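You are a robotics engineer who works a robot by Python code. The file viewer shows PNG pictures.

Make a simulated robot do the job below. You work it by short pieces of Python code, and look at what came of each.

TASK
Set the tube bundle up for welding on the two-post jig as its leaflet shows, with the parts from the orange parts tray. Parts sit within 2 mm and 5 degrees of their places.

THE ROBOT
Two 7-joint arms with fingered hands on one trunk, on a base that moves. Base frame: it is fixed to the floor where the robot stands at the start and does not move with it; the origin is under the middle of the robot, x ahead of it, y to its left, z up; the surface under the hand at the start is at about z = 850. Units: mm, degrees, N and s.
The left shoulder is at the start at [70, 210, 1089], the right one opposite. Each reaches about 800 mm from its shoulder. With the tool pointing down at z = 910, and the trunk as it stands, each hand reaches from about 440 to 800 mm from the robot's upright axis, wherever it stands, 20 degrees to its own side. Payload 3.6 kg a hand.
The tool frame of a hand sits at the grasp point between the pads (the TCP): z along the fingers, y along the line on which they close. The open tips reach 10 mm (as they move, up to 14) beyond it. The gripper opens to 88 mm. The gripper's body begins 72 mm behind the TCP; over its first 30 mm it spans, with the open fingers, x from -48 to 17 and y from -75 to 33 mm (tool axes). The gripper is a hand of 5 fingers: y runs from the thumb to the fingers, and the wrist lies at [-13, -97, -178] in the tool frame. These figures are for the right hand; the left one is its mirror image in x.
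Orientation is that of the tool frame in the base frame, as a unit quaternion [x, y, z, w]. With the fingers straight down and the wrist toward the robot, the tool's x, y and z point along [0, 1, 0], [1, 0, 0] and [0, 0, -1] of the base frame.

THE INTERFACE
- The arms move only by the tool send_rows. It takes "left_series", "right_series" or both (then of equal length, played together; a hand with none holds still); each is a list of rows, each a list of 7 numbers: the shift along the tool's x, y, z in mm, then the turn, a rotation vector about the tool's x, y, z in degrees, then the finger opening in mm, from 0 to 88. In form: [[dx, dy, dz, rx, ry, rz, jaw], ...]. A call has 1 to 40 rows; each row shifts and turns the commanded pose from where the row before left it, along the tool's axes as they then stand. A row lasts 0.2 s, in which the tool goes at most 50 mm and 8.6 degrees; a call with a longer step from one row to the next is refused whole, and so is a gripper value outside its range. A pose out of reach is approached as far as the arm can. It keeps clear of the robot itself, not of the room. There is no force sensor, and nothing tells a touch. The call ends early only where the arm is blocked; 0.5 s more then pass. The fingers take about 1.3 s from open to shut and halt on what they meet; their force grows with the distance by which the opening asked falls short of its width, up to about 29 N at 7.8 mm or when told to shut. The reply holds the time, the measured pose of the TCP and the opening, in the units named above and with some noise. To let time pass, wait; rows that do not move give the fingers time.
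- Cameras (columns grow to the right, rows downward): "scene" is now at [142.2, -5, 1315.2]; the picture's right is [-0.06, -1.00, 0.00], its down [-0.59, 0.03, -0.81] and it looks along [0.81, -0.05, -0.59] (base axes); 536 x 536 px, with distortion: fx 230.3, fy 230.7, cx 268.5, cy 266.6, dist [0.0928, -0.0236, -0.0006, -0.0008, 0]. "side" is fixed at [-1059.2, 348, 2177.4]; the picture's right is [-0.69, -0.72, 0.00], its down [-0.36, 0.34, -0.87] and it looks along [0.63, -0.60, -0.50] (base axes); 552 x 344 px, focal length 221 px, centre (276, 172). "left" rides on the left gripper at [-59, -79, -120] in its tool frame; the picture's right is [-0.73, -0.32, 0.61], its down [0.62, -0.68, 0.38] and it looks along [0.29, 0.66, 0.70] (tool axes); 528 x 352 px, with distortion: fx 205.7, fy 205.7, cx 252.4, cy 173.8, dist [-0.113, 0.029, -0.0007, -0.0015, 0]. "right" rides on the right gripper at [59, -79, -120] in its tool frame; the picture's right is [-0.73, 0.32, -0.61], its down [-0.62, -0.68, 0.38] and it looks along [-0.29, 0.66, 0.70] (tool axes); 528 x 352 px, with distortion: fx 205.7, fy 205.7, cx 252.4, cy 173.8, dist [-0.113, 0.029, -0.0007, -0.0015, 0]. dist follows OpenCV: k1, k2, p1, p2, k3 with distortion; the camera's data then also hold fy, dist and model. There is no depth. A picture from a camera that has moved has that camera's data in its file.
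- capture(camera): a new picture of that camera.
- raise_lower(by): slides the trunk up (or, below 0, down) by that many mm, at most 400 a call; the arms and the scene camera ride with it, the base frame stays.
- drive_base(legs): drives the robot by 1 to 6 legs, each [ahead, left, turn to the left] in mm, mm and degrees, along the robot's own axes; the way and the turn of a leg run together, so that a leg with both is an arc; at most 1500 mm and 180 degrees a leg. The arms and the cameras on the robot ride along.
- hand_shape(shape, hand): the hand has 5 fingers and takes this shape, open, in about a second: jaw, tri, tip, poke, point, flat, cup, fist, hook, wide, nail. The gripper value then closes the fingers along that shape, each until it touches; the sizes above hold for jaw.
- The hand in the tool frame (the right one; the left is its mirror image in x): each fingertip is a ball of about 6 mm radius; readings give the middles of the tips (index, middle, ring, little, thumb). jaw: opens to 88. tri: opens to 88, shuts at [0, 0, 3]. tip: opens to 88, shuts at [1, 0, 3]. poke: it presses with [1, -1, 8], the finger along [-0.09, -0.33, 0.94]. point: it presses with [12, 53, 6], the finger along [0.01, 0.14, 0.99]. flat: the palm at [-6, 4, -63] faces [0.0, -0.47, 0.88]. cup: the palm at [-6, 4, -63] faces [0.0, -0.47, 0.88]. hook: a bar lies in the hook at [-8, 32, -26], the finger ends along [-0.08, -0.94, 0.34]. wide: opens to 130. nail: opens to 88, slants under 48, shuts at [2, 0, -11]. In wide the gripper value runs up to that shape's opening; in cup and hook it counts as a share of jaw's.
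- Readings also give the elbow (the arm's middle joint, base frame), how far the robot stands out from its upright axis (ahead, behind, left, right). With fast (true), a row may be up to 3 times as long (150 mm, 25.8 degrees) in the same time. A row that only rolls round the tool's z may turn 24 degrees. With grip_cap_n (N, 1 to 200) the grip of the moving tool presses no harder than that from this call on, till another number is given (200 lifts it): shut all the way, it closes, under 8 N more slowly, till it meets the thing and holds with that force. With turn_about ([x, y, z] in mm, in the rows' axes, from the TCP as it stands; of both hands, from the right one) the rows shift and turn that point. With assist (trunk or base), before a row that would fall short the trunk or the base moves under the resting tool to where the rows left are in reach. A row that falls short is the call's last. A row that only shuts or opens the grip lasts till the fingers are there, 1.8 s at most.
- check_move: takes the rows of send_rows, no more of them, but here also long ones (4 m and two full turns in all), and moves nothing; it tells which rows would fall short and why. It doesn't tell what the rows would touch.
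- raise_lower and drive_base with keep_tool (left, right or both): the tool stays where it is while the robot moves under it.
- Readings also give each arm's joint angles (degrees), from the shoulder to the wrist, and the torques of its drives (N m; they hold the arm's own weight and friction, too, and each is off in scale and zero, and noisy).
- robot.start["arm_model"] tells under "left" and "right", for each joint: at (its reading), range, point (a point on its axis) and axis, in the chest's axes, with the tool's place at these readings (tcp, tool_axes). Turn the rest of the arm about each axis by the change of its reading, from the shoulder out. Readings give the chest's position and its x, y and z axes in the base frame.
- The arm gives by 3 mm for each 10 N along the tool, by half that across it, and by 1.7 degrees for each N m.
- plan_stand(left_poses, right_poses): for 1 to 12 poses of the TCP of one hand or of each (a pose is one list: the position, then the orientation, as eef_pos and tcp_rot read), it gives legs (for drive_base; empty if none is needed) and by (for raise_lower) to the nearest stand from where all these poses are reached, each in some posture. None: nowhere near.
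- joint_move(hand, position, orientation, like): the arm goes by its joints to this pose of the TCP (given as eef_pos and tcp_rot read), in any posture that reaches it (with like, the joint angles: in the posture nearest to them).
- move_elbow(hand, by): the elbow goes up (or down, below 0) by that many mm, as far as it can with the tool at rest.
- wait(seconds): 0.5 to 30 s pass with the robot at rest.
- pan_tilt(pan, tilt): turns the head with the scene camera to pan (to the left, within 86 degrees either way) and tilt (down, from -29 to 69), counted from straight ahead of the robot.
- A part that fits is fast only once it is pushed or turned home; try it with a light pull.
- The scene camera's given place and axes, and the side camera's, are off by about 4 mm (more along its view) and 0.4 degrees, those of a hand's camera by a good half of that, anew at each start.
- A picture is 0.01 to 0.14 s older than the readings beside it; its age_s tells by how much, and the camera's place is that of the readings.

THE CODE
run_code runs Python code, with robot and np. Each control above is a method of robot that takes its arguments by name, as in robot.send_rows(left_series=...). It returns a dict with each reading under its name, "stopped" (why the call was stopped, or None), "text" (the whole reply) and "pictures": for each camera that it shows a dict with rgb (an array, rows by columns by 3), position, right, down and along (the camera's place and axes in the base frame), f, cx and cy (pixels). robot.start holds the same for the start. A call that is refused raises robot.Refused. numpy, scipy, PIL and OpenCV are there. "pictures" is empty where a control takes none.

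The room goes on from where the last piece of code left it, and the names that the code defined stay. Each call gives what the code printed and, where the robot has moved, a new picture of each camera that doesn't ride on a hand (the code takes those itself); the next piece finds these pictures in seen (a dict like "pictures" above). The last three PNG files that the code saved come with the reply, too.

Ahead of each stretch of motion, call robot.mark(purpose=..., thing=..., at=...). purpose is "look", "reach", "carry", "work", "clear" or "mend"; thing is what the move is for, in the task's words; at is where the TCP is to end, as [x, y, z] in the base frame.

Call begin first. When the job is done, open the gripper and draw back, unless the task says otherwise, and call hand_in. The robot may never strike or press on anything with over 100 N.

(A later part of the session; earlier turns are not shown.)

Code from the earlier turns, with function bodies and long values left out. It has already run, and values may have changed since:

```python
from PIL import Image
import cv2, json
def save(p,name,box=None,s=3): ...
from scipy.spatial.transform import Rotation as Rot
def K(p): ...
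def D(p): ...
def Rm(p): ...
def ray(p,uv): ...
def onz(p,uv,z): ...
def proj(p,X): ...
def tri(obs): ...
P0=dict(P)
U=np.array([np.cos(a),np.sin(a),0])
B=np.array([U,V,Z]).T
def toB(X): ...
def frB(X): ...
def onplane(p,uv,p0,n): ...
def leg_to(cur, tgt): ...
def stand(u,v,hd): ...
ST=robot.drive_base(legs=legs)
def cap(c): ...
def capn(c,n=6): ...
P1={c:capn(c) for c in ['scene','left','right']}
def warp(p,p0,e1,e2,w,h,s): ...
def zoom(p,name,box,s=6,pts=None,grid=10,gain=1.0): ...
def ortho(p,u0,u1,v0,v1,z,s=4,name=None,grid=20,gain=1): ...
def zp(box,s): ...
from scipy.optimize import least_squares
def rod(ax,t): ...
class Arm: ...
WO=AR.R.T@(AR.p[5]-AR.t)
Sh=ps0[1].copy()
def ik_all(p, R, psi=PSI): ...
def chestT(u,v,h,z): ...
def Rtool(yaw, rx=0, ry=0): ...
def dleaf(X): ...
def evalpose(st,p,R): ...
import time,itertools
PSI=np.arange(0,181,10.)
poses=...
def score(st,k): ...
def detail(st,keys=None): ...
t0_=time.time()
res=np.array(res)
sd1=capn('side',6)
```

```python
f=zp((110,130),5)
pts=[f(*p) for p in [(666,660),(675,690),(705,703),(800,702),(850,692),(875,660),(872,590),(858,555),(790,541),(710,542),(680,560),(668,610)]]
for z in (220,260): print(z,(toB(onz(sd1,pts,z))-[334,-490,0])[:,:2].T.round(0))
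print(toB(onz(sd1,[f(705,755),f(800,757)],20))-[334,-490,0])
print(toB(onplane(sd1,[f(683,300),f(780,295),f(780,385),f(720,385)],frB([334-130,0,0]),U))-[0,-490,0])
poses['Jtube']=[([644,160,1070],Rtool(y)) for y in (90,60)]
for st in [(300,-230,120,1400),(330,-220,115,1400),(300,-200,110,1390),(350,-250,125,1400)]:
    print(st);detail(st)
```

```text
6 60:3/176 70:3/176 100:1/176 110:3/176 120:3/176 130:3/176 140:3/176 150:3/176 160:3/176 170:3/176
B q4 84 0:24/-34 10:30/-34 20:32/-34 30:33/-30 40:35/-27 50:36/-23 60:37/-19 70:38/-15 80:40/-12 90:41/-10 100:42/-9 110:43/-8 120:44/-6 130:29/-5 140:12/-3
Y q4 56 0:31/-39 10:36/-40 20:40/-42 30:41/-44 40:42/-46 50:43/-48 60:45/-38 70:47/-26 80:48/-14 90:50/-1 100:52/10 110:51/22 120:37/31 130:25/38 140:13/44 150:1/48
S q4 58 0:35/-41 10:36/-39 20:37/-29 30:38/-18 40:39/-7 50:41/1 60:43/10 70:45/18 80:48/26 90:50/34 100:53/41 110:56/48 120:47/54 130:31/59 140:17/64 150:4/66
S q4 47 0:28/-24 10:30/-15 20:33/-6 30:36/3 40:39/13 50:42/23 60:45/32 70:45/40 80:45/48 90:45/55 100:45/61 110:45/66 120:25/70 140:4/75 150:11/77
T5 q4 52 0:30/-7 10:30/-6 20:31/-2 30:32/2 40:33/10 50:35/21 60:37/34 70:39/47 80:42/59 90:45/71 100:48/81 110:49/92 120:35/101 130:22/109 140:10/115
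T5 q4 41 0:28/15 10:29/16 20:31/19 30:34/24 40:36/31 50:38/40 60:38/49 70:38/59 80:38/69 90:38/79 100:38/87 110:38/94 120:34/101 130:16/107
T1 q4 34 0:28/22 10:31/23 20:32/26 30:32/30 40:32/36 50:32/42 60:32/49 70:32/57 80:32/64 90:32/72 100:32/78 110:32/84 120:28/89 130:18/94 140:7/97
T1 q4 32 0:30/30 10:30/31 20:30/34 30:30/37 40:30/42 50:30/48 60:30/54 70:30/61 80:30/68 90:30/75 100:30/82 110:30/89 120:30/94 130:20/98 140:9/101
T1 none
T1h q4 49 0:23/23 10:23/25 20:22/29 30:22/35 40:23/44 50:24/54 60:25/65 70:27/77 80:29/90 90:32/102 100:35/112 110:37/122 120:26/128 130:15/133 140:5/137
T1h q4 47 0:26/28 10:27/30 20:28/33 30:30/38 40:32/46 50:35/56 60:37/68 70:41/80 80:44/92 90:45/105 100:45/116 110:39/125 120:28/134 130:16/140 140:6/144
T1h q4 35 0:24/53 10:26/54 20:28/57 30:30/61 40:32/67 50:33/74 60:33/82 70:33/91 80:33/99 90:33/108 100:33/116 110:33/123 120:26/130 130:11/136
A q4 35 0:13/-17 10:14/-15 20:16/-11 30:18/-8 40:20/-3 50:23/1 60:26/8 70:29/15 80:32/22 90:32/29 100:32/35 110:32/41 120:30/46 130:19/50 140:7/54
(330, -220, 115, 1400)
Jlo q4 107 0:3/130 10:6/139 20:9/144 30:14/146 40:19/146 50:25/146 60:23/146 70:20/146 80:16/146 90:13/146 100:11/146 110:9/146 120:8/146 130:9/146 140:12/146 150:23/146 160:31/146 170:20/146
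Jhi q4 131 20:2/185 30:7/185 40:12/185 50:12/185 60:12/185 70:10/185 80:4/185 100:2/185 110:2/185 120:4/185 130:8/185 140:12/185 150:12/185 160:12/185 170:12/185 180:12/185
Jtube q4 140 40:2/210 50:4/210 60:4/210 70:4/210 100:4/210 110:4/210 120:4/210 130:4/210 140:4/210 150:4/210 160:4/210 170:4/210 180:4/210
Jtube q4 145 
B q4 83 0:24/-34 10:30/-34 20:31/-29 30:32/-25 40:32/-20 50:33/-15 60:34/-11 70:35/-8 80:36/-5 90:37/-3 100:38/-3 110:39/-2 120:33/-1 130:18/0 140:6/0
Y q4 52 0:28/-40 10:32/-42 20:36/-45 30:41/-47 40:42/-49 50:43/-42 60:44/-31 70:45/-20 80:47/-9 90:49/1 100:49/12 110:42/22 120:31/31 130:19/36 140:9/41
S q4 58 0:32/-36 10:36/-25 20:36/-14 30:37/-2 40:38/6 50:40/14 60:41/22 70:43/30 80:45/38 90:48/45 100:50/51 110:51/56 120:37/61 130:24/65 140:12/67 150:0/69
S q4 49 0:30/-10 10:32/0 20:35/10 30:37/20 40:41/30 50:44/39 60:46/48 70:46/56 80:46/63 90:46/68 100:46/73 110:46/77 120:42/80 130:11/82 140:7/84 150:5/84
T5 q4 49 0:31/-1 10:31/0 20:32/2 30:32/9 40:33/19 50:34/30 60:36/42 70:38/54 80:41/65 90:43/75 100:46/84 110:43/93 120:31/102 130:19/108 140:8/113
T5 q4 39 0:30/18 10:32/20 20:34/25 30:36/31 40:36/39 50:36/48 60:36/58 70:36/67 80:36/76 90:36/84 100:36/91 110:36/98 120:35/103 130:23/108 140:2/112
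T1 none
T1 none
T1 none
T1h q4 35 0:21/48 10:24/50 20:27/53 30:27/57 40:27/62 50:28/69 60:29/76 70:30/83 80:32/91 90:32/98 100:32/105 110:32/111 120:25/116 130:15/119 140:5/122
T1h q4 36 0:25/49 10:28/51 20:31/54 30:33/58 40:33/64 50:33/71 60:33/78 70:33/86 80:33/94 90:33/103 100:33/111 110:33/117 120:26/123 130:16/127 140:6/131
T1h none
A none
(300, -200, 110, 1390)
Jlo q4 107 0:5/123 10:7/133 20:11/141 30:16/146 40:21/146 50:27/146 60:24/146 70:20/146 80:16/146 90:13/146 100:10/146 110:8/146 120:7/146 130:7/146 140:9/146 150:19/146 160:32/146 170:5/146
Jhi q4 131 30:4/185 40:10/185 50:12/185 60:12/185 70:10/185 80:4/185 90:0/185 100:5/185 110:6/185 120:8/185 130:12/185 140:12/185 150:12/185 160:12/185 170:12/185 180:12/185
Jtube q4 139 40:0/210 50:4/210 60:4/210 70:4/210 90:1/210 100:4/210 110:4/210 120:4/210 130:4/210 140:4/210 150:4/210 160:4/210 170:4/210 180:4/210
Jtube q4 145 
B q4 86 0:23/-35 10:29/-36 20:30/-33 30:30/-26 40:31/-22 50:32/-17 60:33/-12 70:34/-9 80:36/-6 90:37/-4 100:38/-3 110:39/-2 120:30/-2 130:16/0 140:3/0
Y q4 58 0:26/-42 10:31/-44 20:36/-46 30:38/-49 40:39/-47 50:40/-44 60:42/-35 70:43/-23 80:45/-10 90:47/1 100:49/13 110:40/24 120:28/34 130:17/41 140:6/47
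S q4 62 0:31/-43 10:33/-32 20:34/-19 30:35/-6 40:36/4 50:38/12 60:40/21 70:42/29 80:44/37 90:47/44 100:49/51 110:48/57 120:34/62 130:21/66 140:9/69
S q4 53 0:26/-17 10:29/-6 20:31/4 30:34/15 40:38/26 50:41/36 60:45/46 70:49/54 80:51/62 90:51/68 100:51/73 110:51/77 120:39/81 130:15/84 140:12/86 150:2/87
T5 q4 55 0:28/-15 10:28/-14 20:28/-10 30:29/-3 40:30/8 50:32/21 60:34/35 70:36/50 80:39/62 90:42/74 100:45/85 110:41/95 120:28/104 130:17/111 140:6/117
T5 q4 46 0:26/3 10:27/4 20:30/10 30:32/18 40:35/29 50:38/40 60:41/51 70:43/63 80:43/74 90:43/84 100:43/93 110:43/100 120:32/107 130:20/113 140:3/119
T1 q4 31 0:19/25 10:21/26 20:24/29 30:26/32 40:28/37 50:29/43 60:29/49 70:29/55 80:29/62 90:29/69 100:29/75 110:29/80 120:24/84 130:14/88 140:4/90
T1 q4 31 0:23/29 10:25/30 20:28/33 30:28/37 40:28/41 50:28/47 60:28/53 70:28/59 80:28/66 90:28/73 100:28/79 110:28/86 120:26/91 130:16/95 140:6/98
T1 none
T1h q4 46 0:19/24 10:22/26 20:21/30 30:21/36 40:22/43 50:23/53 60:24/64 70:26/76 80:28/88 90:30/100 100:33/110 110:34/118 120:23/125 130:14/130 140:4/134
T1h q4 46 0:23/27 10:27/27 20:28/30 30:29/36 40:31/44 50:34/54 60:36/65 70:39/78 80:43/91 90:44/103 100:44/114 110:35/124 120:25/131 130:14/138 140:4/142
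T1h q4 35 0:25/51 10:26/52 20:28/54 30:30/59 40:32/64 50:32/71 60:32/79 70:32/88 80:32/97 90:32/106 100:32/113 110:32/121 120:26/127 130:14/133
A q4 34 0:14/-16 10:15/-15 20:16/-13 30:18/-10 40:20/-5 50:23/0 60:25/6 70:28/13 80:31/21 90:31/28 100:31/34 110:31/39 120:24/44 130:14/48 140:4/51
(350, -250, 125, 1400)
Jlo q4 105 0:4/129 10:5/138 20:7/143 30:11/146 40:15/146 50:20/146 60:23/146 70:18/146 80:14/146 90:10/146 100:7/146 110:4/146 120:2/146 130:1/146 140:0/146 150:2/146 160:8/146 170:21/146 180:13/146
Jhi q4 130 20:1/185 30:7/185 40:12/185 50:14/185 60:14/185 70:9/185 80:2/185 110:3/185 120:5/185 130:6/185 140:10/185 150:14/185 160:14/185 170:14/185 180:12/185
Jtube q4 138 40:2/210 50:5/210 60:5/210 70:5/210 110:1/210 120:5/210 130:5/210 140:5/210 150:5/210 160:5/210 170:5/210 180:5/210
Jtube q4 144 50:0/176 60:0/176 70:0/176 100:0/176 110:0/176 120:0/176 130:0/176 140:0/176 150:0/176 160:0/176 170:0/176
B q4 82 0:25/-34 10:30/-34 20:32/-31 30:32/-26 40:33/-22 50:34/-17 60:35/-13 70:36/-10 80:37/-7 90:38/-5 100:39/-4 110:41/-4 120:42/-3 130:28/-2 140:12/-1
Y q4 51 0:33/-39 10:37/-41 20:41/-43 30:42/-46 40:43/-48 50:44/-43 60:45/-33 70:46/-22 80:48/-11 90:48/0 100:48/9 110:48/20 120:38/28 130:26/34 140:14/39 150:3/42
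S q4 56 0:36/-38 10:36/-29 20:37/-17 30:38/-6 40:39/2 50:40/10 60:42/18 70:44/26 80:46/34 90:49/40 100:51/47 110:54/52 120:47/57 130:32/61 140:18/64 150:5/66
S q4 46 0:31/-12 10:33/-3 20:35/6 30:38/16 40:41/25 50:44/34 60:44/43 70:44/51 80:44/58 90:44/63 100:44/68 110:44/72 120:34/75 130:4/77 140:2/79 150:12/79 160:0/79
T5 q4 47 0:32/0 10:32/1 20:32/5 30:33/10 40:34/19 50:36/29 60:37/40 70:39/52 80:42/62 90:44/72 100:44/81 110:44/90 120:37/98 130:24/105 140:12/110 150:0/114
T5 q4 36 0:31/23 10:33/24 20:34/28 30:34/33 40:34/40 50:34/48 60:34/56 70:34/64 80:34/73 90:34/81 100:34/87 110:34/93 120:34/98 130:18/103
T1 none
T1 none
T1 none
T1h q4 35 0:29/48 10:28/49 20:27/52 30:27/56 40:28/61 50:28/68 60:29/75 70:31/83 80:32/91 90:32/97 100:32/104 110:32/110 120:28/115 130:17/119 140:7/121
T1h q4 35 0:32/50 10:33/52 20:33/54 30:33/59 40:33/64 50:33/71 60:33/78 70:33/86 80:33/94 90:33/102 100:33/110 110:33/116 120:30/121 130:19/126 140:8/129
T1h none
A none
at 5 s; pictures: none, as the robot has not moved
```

```python
for z in (240,): print(z,(toB(onz(sd1,pts,z))-[334,-490,0])[:,:2].T.round(0))
def band(st,p,R,lo=70,hi=110):
    r=evalpose(st,p,R)
    if r is None: return (-99,-99)
    q,m,cl,E,W=r;k=(PSI>=lo)&(PSI<=hi);return m[k].min(),cl[k].min()
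res=[]
for u,v,h,z in itertools.product(range(450,701,25),range(-300,-99,25),(120,130,140,150),(1300,1350,1390)):
    st=(u,v,h,z)
    if np.hypot(u-815,v-40)<350: continue
    res.append((*st,*band(st,[451,361,870],Rtool(93)),*band(st,[451,361,960],Rtool(93)),*band(st,[680,300,1000],Rtool(90))))
res=np.array(res);m=np.min(np.c_[res[:,4],res[:,5]/1.5,res[:,6]*2,res[:,7]/1.5],1);print(res[np.argsort(-m)[:12]].round(0))
res=[]
G={'Jlo':([644,160,878],Rtool(90)),'Jhi':([644,160,1005],Rtool(90)),'JSl':([584,160,1025],Rtool(100)),'JT':([616,145,1030],Rtool(90)),'S':([481,463,885],Rtool(115)),'T1':([239,510,945],Rtool(105)),'A':([240,372,866],Rtool(180,18)),'Y':([368,452,866],Rtool(87,0,8))}
for u,v,h,z in itertools.product(range(150,351,25),range(-325,-149,25),(100,110,120,130),(1300,1350,1390)):
    st=(u,v,h,z)
    if np.hypot(u-40,v-35)<335: continue
    row=list(st)
    for k,(p,R) in G.items():
        b=band(st,p,R,*( (50,90) if k[0]=='J' else (90,110)));row.append(min(b[0],b[1]/2))
    res.append(row)
res=np.array(res);print(list(G));m=res[:,4:10].min(1);print(res[np.argsort(-m)[:10]].round(0))
```

```text
240 [[-110. -182. -215. -222. -204. -131.   51.  154.  204.  210.  159.   18.]
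 [ 236.  212.  150.  -38. -139. -195. -204. -180.  -25.  160.  226.  242.]]
[[ 575. -225.  130. 1390.   19.   18.    6.   16.   11.  169.]
 [ 525. -200.  120. 1390.   19.   18.    6.   16.   13.  169.]
 [ 550. -200.  120. 1390.   18.   18.    5.   17.   10.  169.]
 [ 450. -125.  140. 1390.   14.   22.    5.   16.  -13.  169.]
 [ 475. -175.  120. 1390.   18.   22.    5.   15.   -2.  169.]
 [ 550. -225.  130. 1390.   19.   18.    6.   15.    2.  169.]
 [ 600. -250.  140. 1390.   20.   16.    7.   15.   -4.  169.]
 [ 550. -225.  140. 1390.   18.   21.    6.   15.   -0.  169.]
 [ 575. -225.  150. 1390.   17.   22.    5.   16.   -2.  169.]
 [ 500. -200.  130. 1390.   18.   21.    6.   15.   -2.  169.]
 [ 475. -125.  150. 1390.   13.   21.    6.   15.  -18.  169.]
 [ 475. -175.  130. 1390.   17.   22.    5.   15.   -1.  169.]]
['Jlo', 'Jhi', 'JSl', 'JT', 'S', 'T1', 'A', 'Y']
[[ 250. -250.  110. 1350.   13.    5.    7.    3.   12.   15.    2.  -13.]
 [ 225. -250.  110. 1350.   13.    5.    6.    2.    6.   24.    2.  -14.]
 [ 225. -275.  110. 1300.    9.    5.    2.    1.    2.   13.   -6.  -22.]
 [ 225. -250.  110. 1300.    6.    5.    1.    1.   13.   16.   -4.  -20.]
 [ 300. -225.  110. 1350.   11.    3.    3.    0.   30.   26.    6.   -5.]
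 [ 250. -250.  110. 1300.    6.    4.    1.    0.   19.   16.   -4.  -16.]
 [ 275. -225.  110. 1350.   10.    3.    4.    0.   26.   27.    6.   -8.]
 [ 275. -250.  110. 1300.    7.    4.    0.   -1.   24.   16.   -4.  -13.]
 [ 300. -200.  110. 1390.   13.    1.    1.   -1.   33.   33.   14.    1.]
 [ 275. -225.  110. 1300.    4.    1.    0.   -1.   31.   20.    2.   -5.]]
at 5 s; pictures: none, as the robot has not moved
```

```python
def upd(r):
    global ST
    ST=r
    if r.get('stopped'): print('STOPPED',r['stopped'])
    return r
def pose(h='right',r=None):
    r=r or ST
    return toB(r[h+'_eef_pos']),B.T@Rot.from_quat(r[h+'_tcp_rot']).as_matrix()
def ypr(R):
    yaw=np.degrees(np.arctan2(R[1,1],R[0,1]));return np.r_[yaw,Rot.from_matrix(Rtool(yaw).T@R).as_rotvec(degrees=True)[:2]]
def curstand():
    c=toB(ST['chest position']);ax=B.T@np.array(ST['chest axes'][0]);return (c[0],c[1],np.degrees(np.arctan2(ax[1],ax[0])),c[2])
def armclear():
    p,R=pose();W=p+R@WO;E=toB(ST['right_elbow']);Rc,pc=chestT(*curstand());S=Rc@Sh+pc
    a1=(W-S)/np.linalg.norm(W-S);dn=np.array([0,0,-1.])+a1*a1[2];dn/=np.linalg.norm(dn);sd=np.cross(dn,a1)
    psi=np.degrees(np.arctan2((E-S)@sd,(E-S)@dn));t_=np.linspace(0,1,20)[:,None]
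    return psi,dleaf(E*(1-t_)+W*t_).min()-50,dleaf(E*(1-t_)+S*t_).min()-55
def show():
    p,R=pose();print('t',ST['t'],'tcp',np.round(p,1),'yaw,rx,ry',np.round(ypr(R),2).tolist(),'open',ST['right_opening'],'q',np.round(ST['right_joint angles']),'psi/clear',np.round(armclear()),'stand',np.round(curstand(),1))
def mark(purpose,thing,atB): robot.mark(purpose=purpose,thing=thing,at=[float(x) for x in frB(atB)])
def drive(*sts,**kw):
    c=ST['robot x, y, heading'];legs=[]
    for s_ in sts:
        t_=stand(*s_);legs.append(leg_to(c,t_));c=t_
    upd(robot.drive_base(legs=legs,**kw));show()
mark('reach','first steel plate',[451,361,870])
upd(robot.raise_lower(by=300));show()
drive((540,-200,122))
print(ST['text'])
P2={c:capn(c) for c in ['scene','left','right']}
save(P2['right'],'r.png',None,2)
```

```text
t 9.7 tcp [ 508.8   51.5 1423.5] yaw,rx,ry [90.84, 0.11, -0.04] open 87.5 q [127.  46. -99. 101.  88. -81.  54.] psi/clear [ 98. 499. 589.] stand [ 334.2 -486.7   90.9 1387.8]
t 12.9 tcp [ 418.3  348.3 1424.7] yaw,rx,ry [121.33, 0.11, -0.01] open 87.5 q [127.  46. -99. 101.  88. -81.  54.] psi/clear [ 97. 422. 360.] stand [ 538.2 -204.3  121.3 1387.6]
t: 12.9
left_eef_pos: [438.2, -50.1, 1379.5]
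left_tcp_rot: [0.084, 0.996, 0.0, 0.0]
left_opening: 87.7
left_shape: jaw
left_fingertips: [[-4.9, 48.7, 2.7], [8.5, 49.6, 2.5], [23.1, 50.0, 0.6], [36.0, 48.0, -16.0], [0.1, -50.4, 0.6]]
left_joint angles: [115.6, 50.8, -91.9, 102.5, 80.5, -81.1, 52.6]
left_joint torques: [12.77, -4.1, 6.73, -1.14, -0.32, 0.38, -0.14]
left_elbow: [170.4, -294.8, 1481.6]
right_eef_pos: [821.5, -131.4, 1424.7]
right_tcp_rot: [0.084, 0.996, -0.001, 0.0]
right_opening: 87.5
right_shape: jaw
right_fingertips: [[4.4, 49.6, 1.6], [-8.9, 50.1, 3.1], [-23.2, 50.3, -0.1], [-35.0, 48.5, -15.5], [-0.7, -50.2, 0.1]]
right_joint angles: [127.4, 46.5, -99.1, 100.7, 88.5, -81.2, 54.3]
right_joint torques: [13.92, -2.14, 4.57, -3.04, -0.51, 0.41, 0.0]
right_elbow: [999.5, -446.6, 1522.7]
trunk travel left (down, up): [-923.0, 17.0]
robot x, y, heading: [552.0, -630.7, 80.4]
stands out: [617.0, 267.0, 497.0, 482.0]
chest position: [549.7, -627.2, 1387.6]
chest axes: [[0.1675, 0.9859, -0.0022], [-0.9859, 0.1675, -0.0004], [-0.0001, 0.0022, 1.0]]
head pan, tilt: [-3.3, 35.9]
at 13 s; pictures: scene, side, r.png
```

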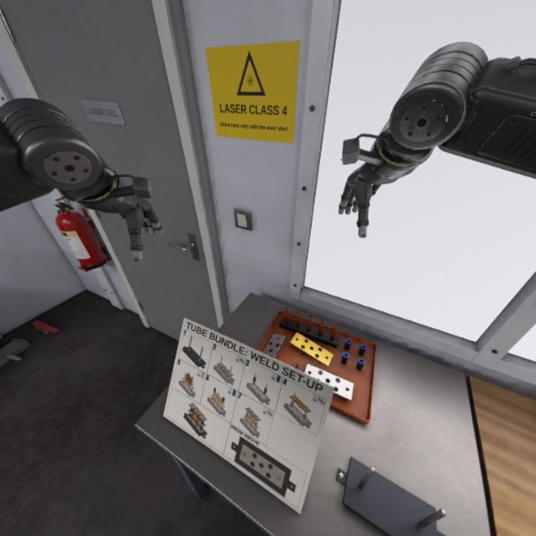

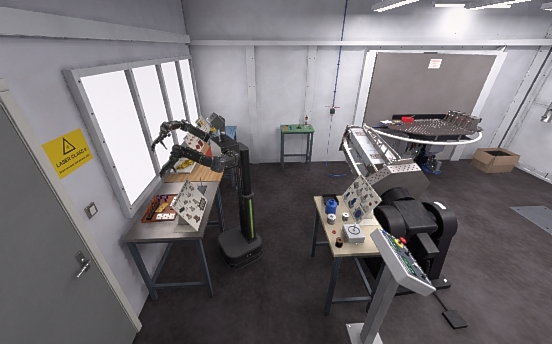

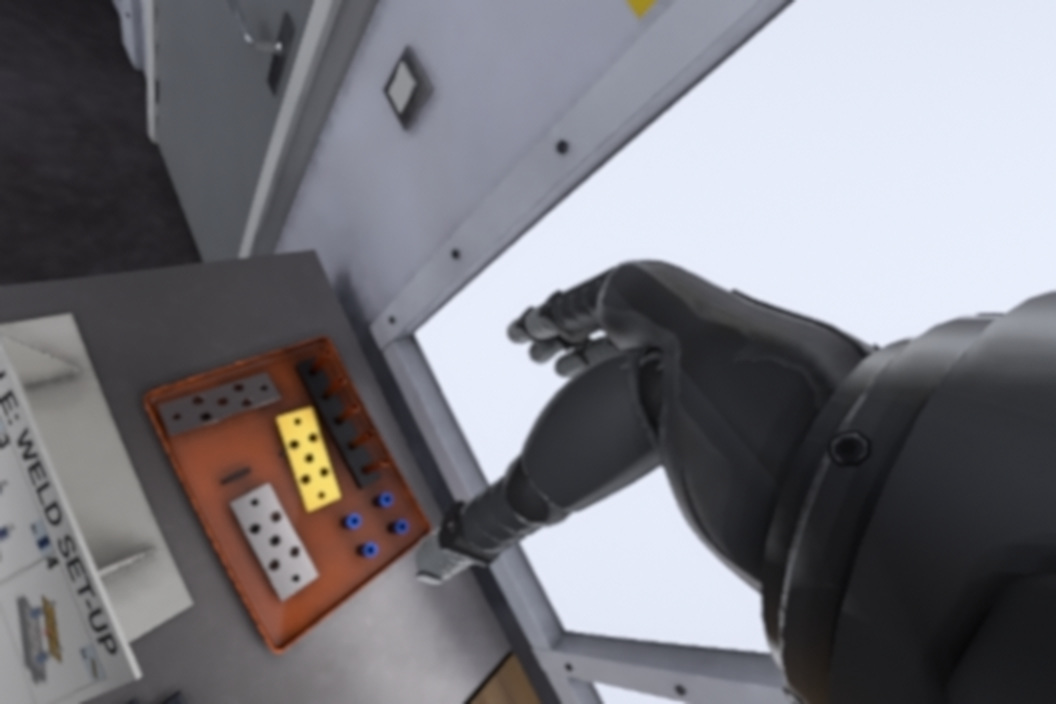

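```python
from scipy.spatial.transform import Slerp
CMD={'p':None,'R':None,'jaw':88.}
def plan(wps,v=45.,w=7.5,blend=40.,start=None,minrows=1):
    # wps: list of (p,R,jaw) in bench frame
    p0,R0_=start if start is not None else pose()
    Ps=[np.array(p0,float)];Rs=[R0_];Js=[CMD['jaw']]
    for p,R,j in wps:
        Ps.append(np.array(p,float));Rs.append(Rs[-1] if R is None else R);Js.append(Js[-1] if j is None else j)
    n=len(Ps)-1;Ps=np.array(Ps);sl=Slerp(np.arange(n+1),Rot.from_matrix(np.array(Rs)))
    ss=np.linspace(0,n,200*n+1);X=np.array([np.interp(ss,np.arange(n+1),Ps[:,i]) for i in range(3)]).T
    Ls=np.linalg.norm(np.diff(Ps,axis=0),axis=1)
    for i in range(1,n):
        if min(Ls[i-1],Ls[i])<1e-3: continue
        r=min(blend,Ls[i-1]*.5,Ls[i]*.5);a_,b_=r/Ls[i-1],r/Ls[i]
        if r<=0: continue
        A=Ps[i]+(Ps[i-1]-Ps[i])*a_;C=Ps[i]+(Ps[i+1]-Ps[i])*b_
        k=(ss>i-a_)&(ss<i+b_);t_=np.where(ss[k]<i,.5*(ss[k]-(i-a_))/a_,.5+.5*(ss[k]-i)/b_)[:,None]
        X[k]=(1-t_)**2*A+2*t_*(1-t_)*Ps[i]+t_**2*C
    RR=sl(ss);dm=np.maximum(np.linalg.norm(np.diff(X,axis=0),axis=1)/v,np.degrees((RR[:-1].inv()*RR[1:]).magnitude())/w)+1e-9
    M=np.r_[0,np.cumsum(dm)];T=M[-1]
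    N=max(minrows,1)
    while True:
        wt=np.minimum(1,np.minimum((np.arange(N)+1)/2.2,(N-np.arange(N))/2.8))
        if wt.sum()>=T*0.999 or (N==1 and T<0.4): break
        N+=1
    m=np.r_[0,np.cumsum(wt)]/wt.sum()*T;s_=np.clip(np.interp(m,M,ss),0,n);s_[-1]=n
    Pk=np.array([np.interp(s_,ss,X[:,i]) for i in range(3)]).T;Rk=sl(s_).as_matrix();Jk=np.interp(s_,np.arange(n+1),Js)
    rows=[[*map(float,Rk[i].T@(Pk[i+1]-Pk[i])),*map(float,Rot.from_matrix(Rk[i].T@Rk[i+1]).as_rotvec(degrees=True)),float(Jk[i+1])] for i in range(N)]
    return rows,Pk,Rk,Js[-1]
LOG=[]
def go(wps,check=True,usecmd=False,cap_n=None,**kw):
    if usecmd and CMD['p'] is not None: kw['start']=(CMD['p'],CMD['R'])
    rows,Pk,Rk,j=plan(wps,**kw)
    if check:
        c=robot.check_move(right_series=rows)
        if 'short' in c['text'] and 'no row' not in c['text'].lower() and 'none' not in c['text'].lower():
            print('CHECK:',c['text']);return None
    ex={} if cap_n is None else {'grip_cap_n':cap_n}
    upd(robot.send_rows(right_series=rows,**ex));CMD.update(p=Pk[-1],R=Rk[-1],jaw=j)
    p,R=pose();print('rows',len(rows),'err',np.round(p-Pk[-1],2).tolist(),np.round(Rot.from_matrix(R@Rk[-1].T).as_rotvec(degrees=True),2).tolist());show()
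    return ST
rows,Pk,Rk,j=plan([([470,372,1080],Rtool(100),80)])
print(np.array(rows));print(robot.check_move(right_series=rows))
```

```text
[[-3.  -0.3 18.6 -0.   0.   1.1 87.6]
 [-6.1 -0.5 37.2 -0.   0.   2.3 86.7]
 [-6.7 -0.3 40.9 -0.   0.   2.5 85.8]
 [-6.7 -0.  40.9 -0.   0.   2.5 84.8]
 [-6.7  0.3 40.9 -0.   0.   2.5 83.9]
 [-6.7  0.6 40.9 -0.   0.   2.5 82.9]
 [-6.7  0.8 40.9 -0.   0.   2.5 82. ]
 [-6.6  1.1 40.9 -0.   0.   2.5 81. ]
 [-4.7  1.  29.2 -0.   0.   1.8 80.3]
 [-2.3  0.6 14.6 -0.   0.   0.9 80. ]]
{'stopped': None, 'text': 'every row is in reach\nright fingertips at the last pose, as now bent (base frame): [[897.0, -103.0, 1078.0], [909.0, -109.0, 1077.0], [921.0, -117.0, 1080.0], [931.0, -125.0, 1096.0], [850.0, -191.0, 1079.0]]', 'every row is in reach': '', 'right fingertips at the last pose, as now bent (base frame)': [[897.0, -103.0, 1078.0], [909.0, -109.0, 1077.0], [921.0, -117.0, 1080.0], [931.0, -125.0, 1096.0], [850.0, -191.0, 1079.0]], 'pictures': {}}
at 13 s; pictures: scene, side
```

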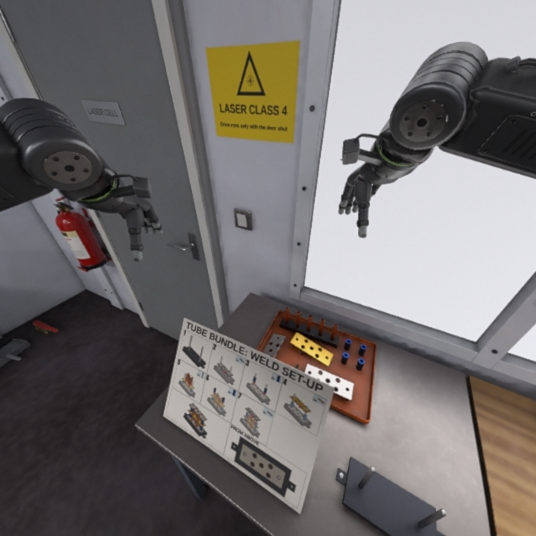

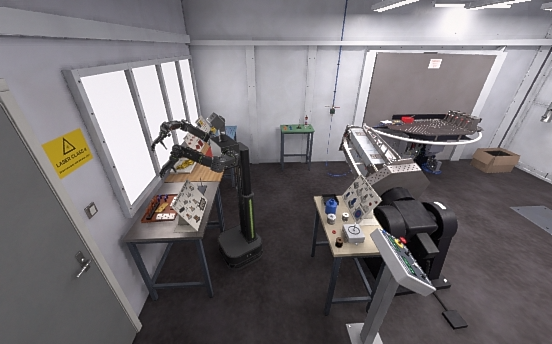

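```python
def go(wps,check=True,usecmd=False,cap_n=None,**kw):
    if usecmd and CMD['p'] is not None: kw['start']=(CMD['p'],CMD['R'])
    rows,Pk,Rk,j=plan(wps,**kw)
    if check:
        c=robot.check_move(right_series=rows)
        if not c['text'].startswith('every row is in reach'):
            print('CHECK:',c['text']);raise RuntimeError('out of reach')
    ex={} if cap_n is None else {'grip_cap_n':cap_n}
    upd(robot.send_rows(right_series=rows,**ex));CMD.update(p=Pk[-1],R=Rk[-1],jaw=j)
    p,R=pose();print('rows',len(rows),'err',np.round(p-Pk[-1],2).tolist(),np.round(Rot.from_matrix(R@Rk[-1].T).as_rotvec(degrees=True),2).tolist());show()
    return ST
VW={}
def view(name,n=6,c='right'):
    p=capn(c,n);p['tcp']=pose();p['tips']=np.array(ST['right_fingertips']);p['open']=ST['right_opening'];VW[name]=p;return p
for nm,p_ in [('p0',P0['right']),('p1',P1['right']),('p2',P2['right'])]: VW[nm]=p_
go([([470,372,1080],Rtool(100),80)])
p=view('b1');save(p,'r.png',None,2)
```

```text
rows 10 err [-0.48, -3.24, -0.5] [-0.0, -0.26, -0.13]
t 16.0 tcp [ 469.5  368.8 1079.5] yaw,rx,ry [99.87, 0.05, -0.25] open 77.8 q [  96.   50. -123.  112.   42.  -65.  103.] psi/clear [111. 112. 321.] stand [ 539.3 -203.9  121.3 1386.7]
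at 16 s; pictures: scene, side, r.png
```

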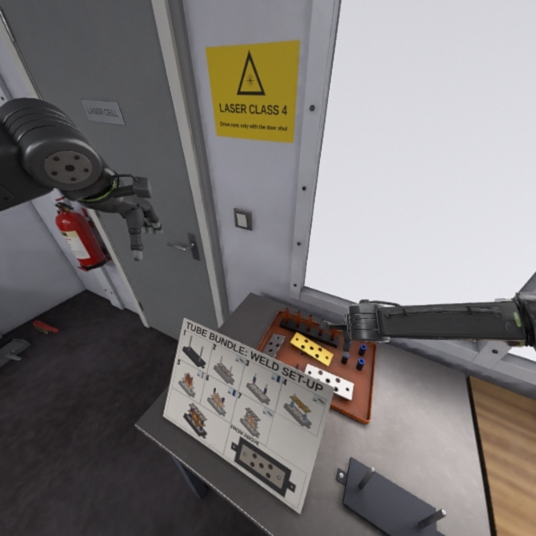

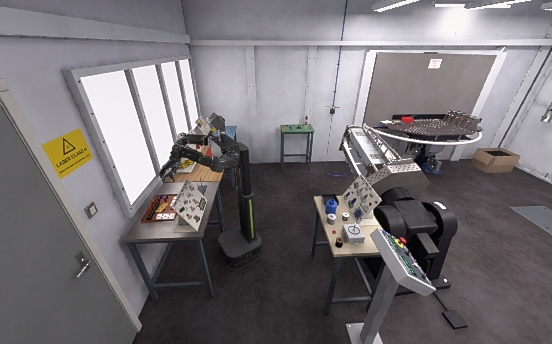

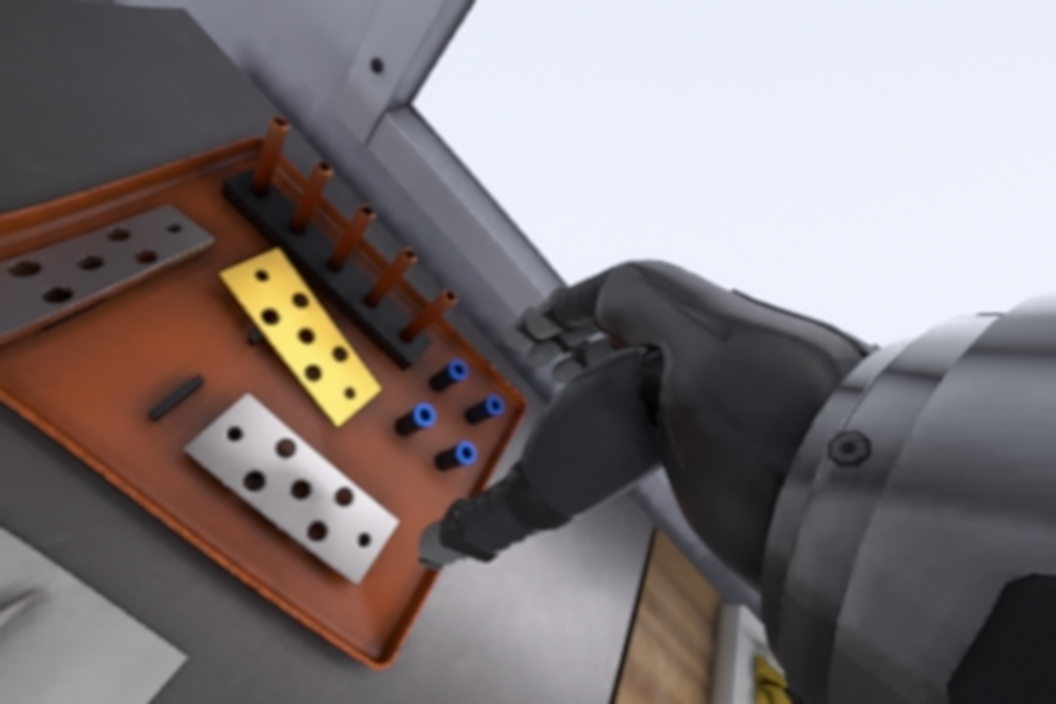

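```python
go([([458,378,965],Rtool(93),80)])
p=view('b2');save(p,'r.png',None,2)
```

```text
rows 5 err [0.46, 3.81, -0.1] [0.06, 0.15, 0.05]
t 17.5 tcp [458.5 381.8 964.9] yaw,rx,ry [93.05, -0.07, 0.15] open 77.8 q [  80.   39. -123.   94.   33.  -60.  115.] psi/clear [113.  38. 260.] stand [ 538.8 -203.9  121.3 1384.9]
at 18 s; pictures: scene, side, r.png
```

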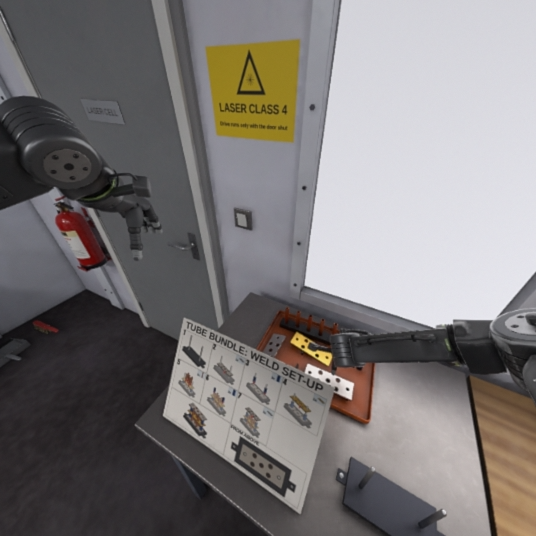

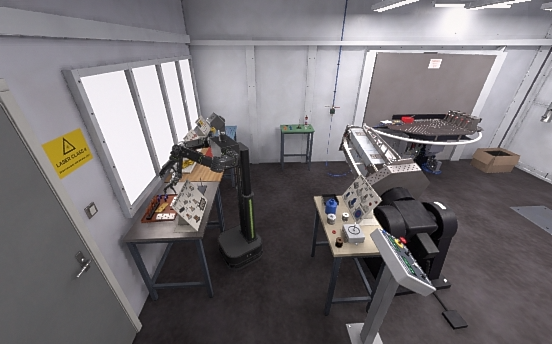

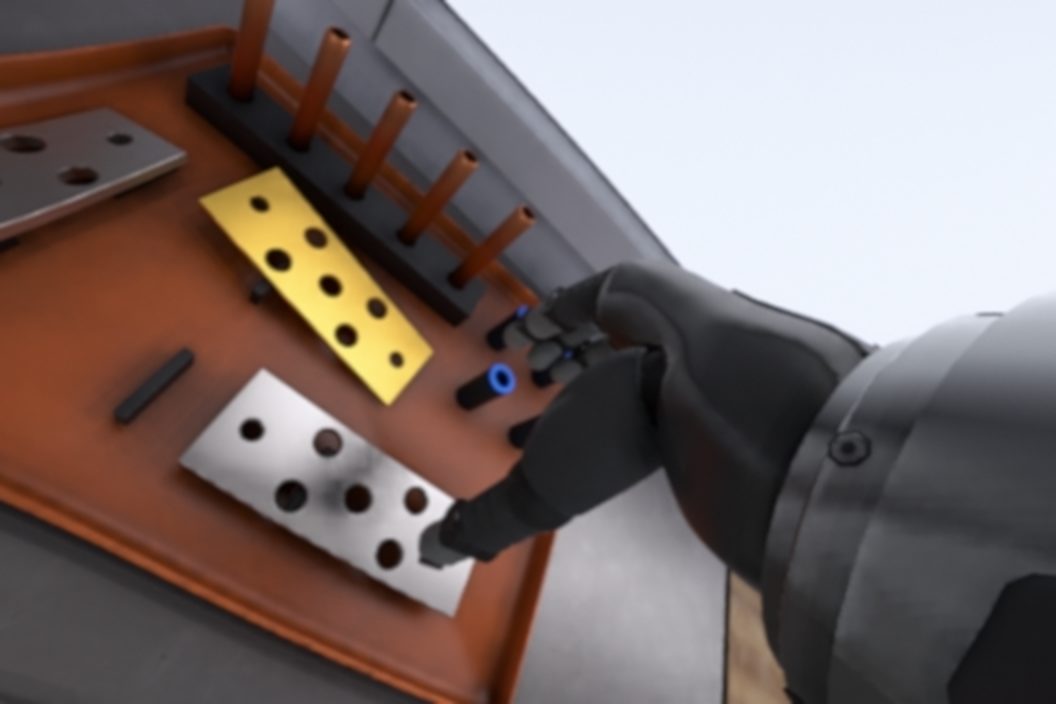

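```python
# nominal mount from the start readings
def camT(p): return toB(p['position']),B.T@Rm(p).T   # position, R (columns right,down,along) in bench frame
def ortn(R): return Rot.from_matrix(R).as_matrix()
for r_,p_ in [(robot.start,P0['right'])]:
    t_,R_=pose('right',r_);c_,Rc_=camT(p_);print(R_.T@(c_-t_),np.round(R_.T@Rc_,4).tolist())
for k in ['b1','b2']:
    t_,R_=VW[k]['tcp'];c_,Rc_=camT(VW[k]);print(np.round(R_.T@(c_-t_),2).tolist(),np.round(R_.T@Rc_,4).tolist(),VW[k]['sd'])
zoom(VW['b2'],'a.png',(80,170,250,320),7)
zoom(VW['b2'],'b.png',(0,0,280,215),4.5)
```

```text
[  56.8  -80.6 -120.1] [[-0.7266, -0.6229, -0.2897], [0.3236, -0.6824, 0.6555], [-0.606, 0.3826, 0.6974]]
[58.71, -79.63, -118.29] [[-0.7261, -0.6235, -0.29], [0.3233, -0.6818, 0.6561], [-0.6069, 0.3826, 0.6966]] [0. 0. 0.]
[58.28, -78.87, -119.05] [[-0.7259, -0.6233, -0.2907], [0.3225, -0.6818, 0.6568], [-0.6074, 0.383, 0.6959]] [0. 0. 0.]
at 18 s; pictures: a.png, b.png
```

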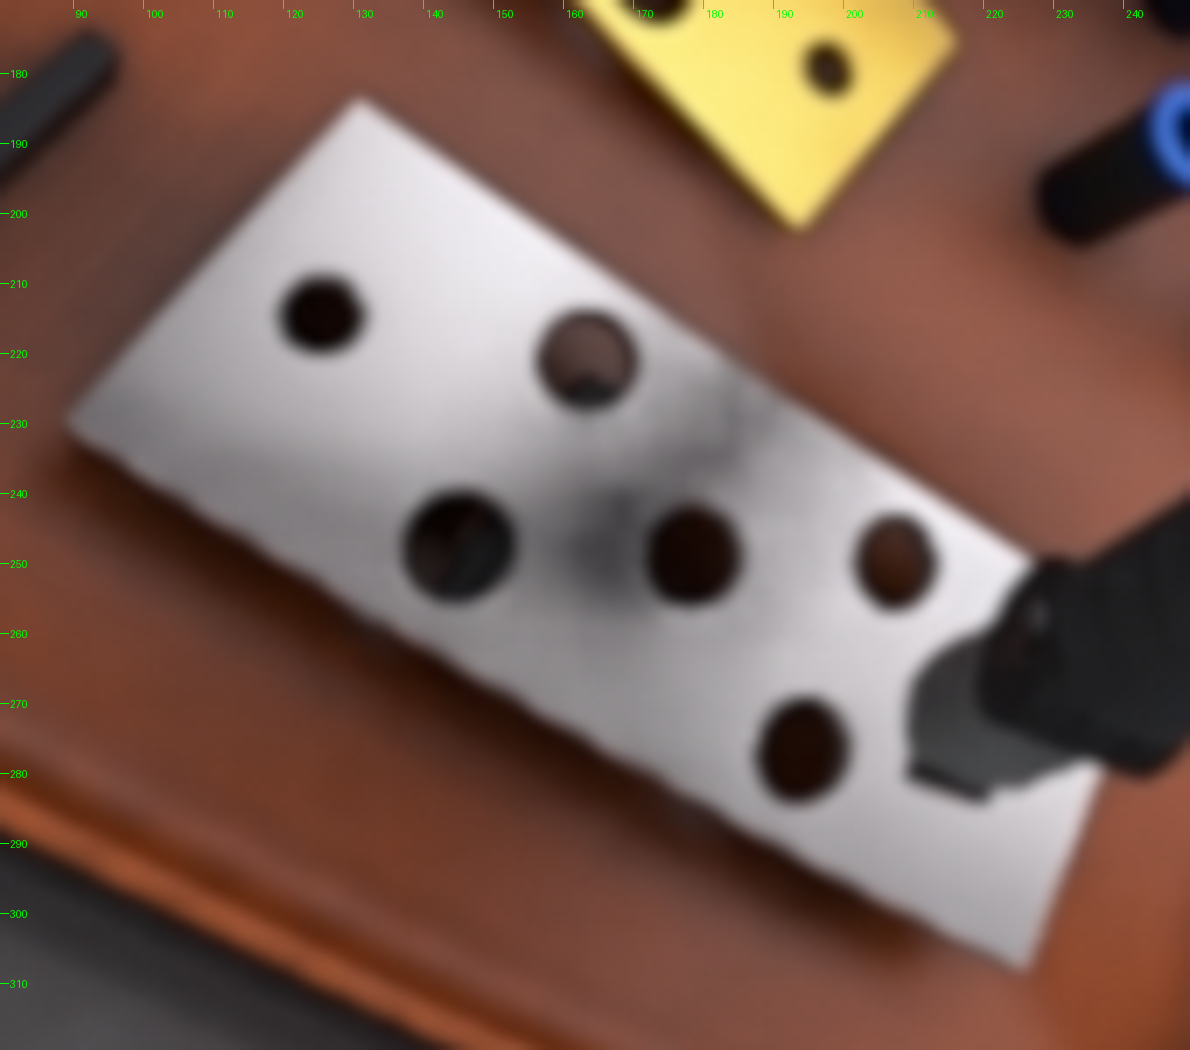

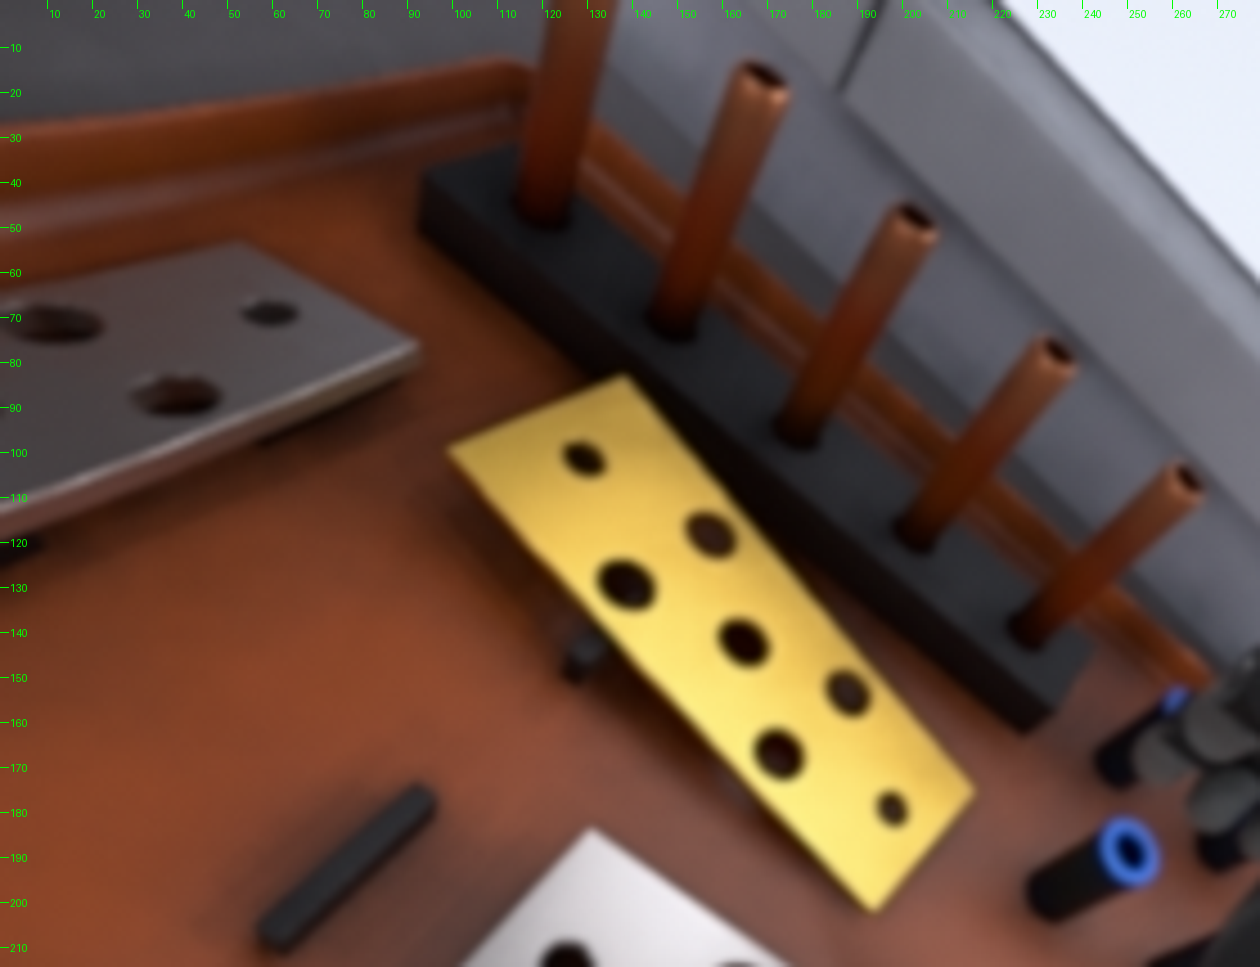

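```python
from scipy.ndimage import map_coordinates,gaussian_filter1d
MR0=ortn(np.array([[-0.7266,-0.6229,-0.2897],[0.3236,-0.6824,0.6555],[-0.606,0.3826,0.6974]]));Mt0=np.array([58.5,-79.3,-119.7])
CAL=np.zeros(6)
def tool_of(p):
    c,Rc=camT(p);R=ortn(Rc)@MR0.T;return c-R@Mt0,R
def camB(p,cal=None):
    cal=CAL if cal is None else cal
    c,Rc=camT(p);Rc=ortn(Rc)
    if p['f']>210: return c,Rc
    if p.get('left'): return c,Rc
    return c+Rc@cal[:3],Rc@Rot.from_rotvec(cal[3:],degrees=True).as_matrix()
def pj(p,X,cam=None):
    c,Rc=cam or camB(p);Y=(np.asarray(X,float)-c)@Rc
    x=Y[...,0]/Y[...,2];y=Y[...,1]/Y[...,2];r2=x*x+y*y;k1,k2,p1,p2,k3=D(p);f=1+k1*r2+k2*r2*r2
    return np.stack([p['f']*(x*f+2*p1*x*y+p2*(r2+2*x*x))+p['cx'],p.get('fy',p['f'])*(y*f+p1*(r2+2*y*y)+2*p2*x*y)+p['cy']],-1)
def rayB(p,uv,cam=None):
    c,Rc=cam or camB(p)
    u=cv2.undistortPointsIter(np.array(uv,float).reshape(-1,1,2),K(p),D(p),None,None,(3,100,1e-9)).reshape(-1,2)
    d=np.c_[u,np.ones(len(u))]@Rc.T;return c,d/np.linalg.norm(d,axis=1)[:,None]
def onzB(p,uv,z):
    c,d=rayB(p,uv);return c+d*((z-c[2])/d[:,2])[:,None]
def triB(obs):
    A=np.zeros((3,3));b=np.zeros(3)
    for p,uv in obs:
        c,d=rayB(p,uv);d=d[0];M=np.eye(3)-np.outer(d,d);A+=M;b+=M@c
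    X=np.linalg.solve(A,b);return X,[np.round(pj(p,X)-uv,2).tolist() for p,uv in obs]
def gray(p):
    if 'g' not in p: p['g']=np.asarray(p['rgb'],float).mean(2)
    return p['g']
def samp(img,uv): return map_coordinates(img,[uv[...,1],uv[...,0]],order=3,mode='nearest')
def circ(p,C,R,r,sign=1,img=None,span=2.5,it=2,ang=None):
    # circle edge in the plane (C,R[:,:2]); returns centre(3), radius, rms, n
    img=gray(p) if img is None else img;C=np.array(C,float)
    th=np.radians(np.arange(0,360,10) if ang is None else ang);dr=np.c_[np.cos(th),np.sin(th)];d3=dr@R[:,:2].T
    for i in range(it):
        rs=np.linspace(max(.5,r-span),r+span,41)
        I=samp(img,pj(p,C+rs[None,:,None]*d3[:,None]));g=sign*np.gradient(gaussian_filter1d(I,1.5,axis=1,mode='nearest'),axis=1)
        k=g.argmax(1);ok=(k>1)&(k<39)&(g.max(1)>0.3*np.median(g.max(1)))
        if ok.sum()<len(th)*.5: return None
        kk=np.clip(k,1,39);ii=np.arange(len(th));a_,b_,c_=g[ii,kk-1],g[ii,kk],g[ii,kk+1]
        re=rs[kk]+(rs[1]-rs[0])*np.clip(.5*(a_-c_)/(a_-2*b_+c_-1e-9),-1,1);E=(dr*re[:,None])[ok]
        s_=least_squares(lambda x:np.linalg.norm(E-x[:2],axis=1)-x[2],[0,0,r],loss='soft_l1',f_scale=.15)
        C=C+R[:,:2]@s_.x[:2];r=s_.x[2]
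    return C,r,np.sqrt(np.mean(s_.fun**2)),ok.sum()
GEO=np.array([60.,28.,15.])
def holes(g=None):
    g=GEO if g is None else g
    return np.array([[-g[0],0,0],[-g[1],g[2],0],[-g[1],-g[2],0],[0,0,0],[g[1],g[2],0],[g[1],-g[2],0],[g[0],0,0]])
HR=np.array([5.2,7,7,7,7,7,5.2])
def PR(x): return np.array(x[:3]),Rot.from_euler('ZYX',x[3:6],degrees=True).as_matrix()
PL={'B':np.array([452.5,361.5,870.5,3,0,0.]),'Y':np.array([368,452,866,-3.3,8.6,0.]),'A':np.array([241,372,866.5,90.5,0,-18.])}
def outline(): return np.array([[-75,27.5,0],[75,27.5,0],[75,-27.5,0],[-75,-27.5,0.]])
for k in ['p0','p2','b1','b2']:
    p=VW[k];pts=np.vstack([pj(p,holes()@PR(x)[1].T+x[:3]) for x in PL.values()])
    zoom(p,None,(0,0,280,320),2.2,pts,grid=0).save(k+'.png')
im=Image.new('RGB',(1232,1408))
for i,k in enumerate(['p0','p2','b1','b2']): im.paste(Image.open(k+'.png'),(616*(i%2),704*(i//2)));__import__('os').remove(k+'.png')
im.save('a.png')
```

```text
at 18 s; pictures: a.png
```

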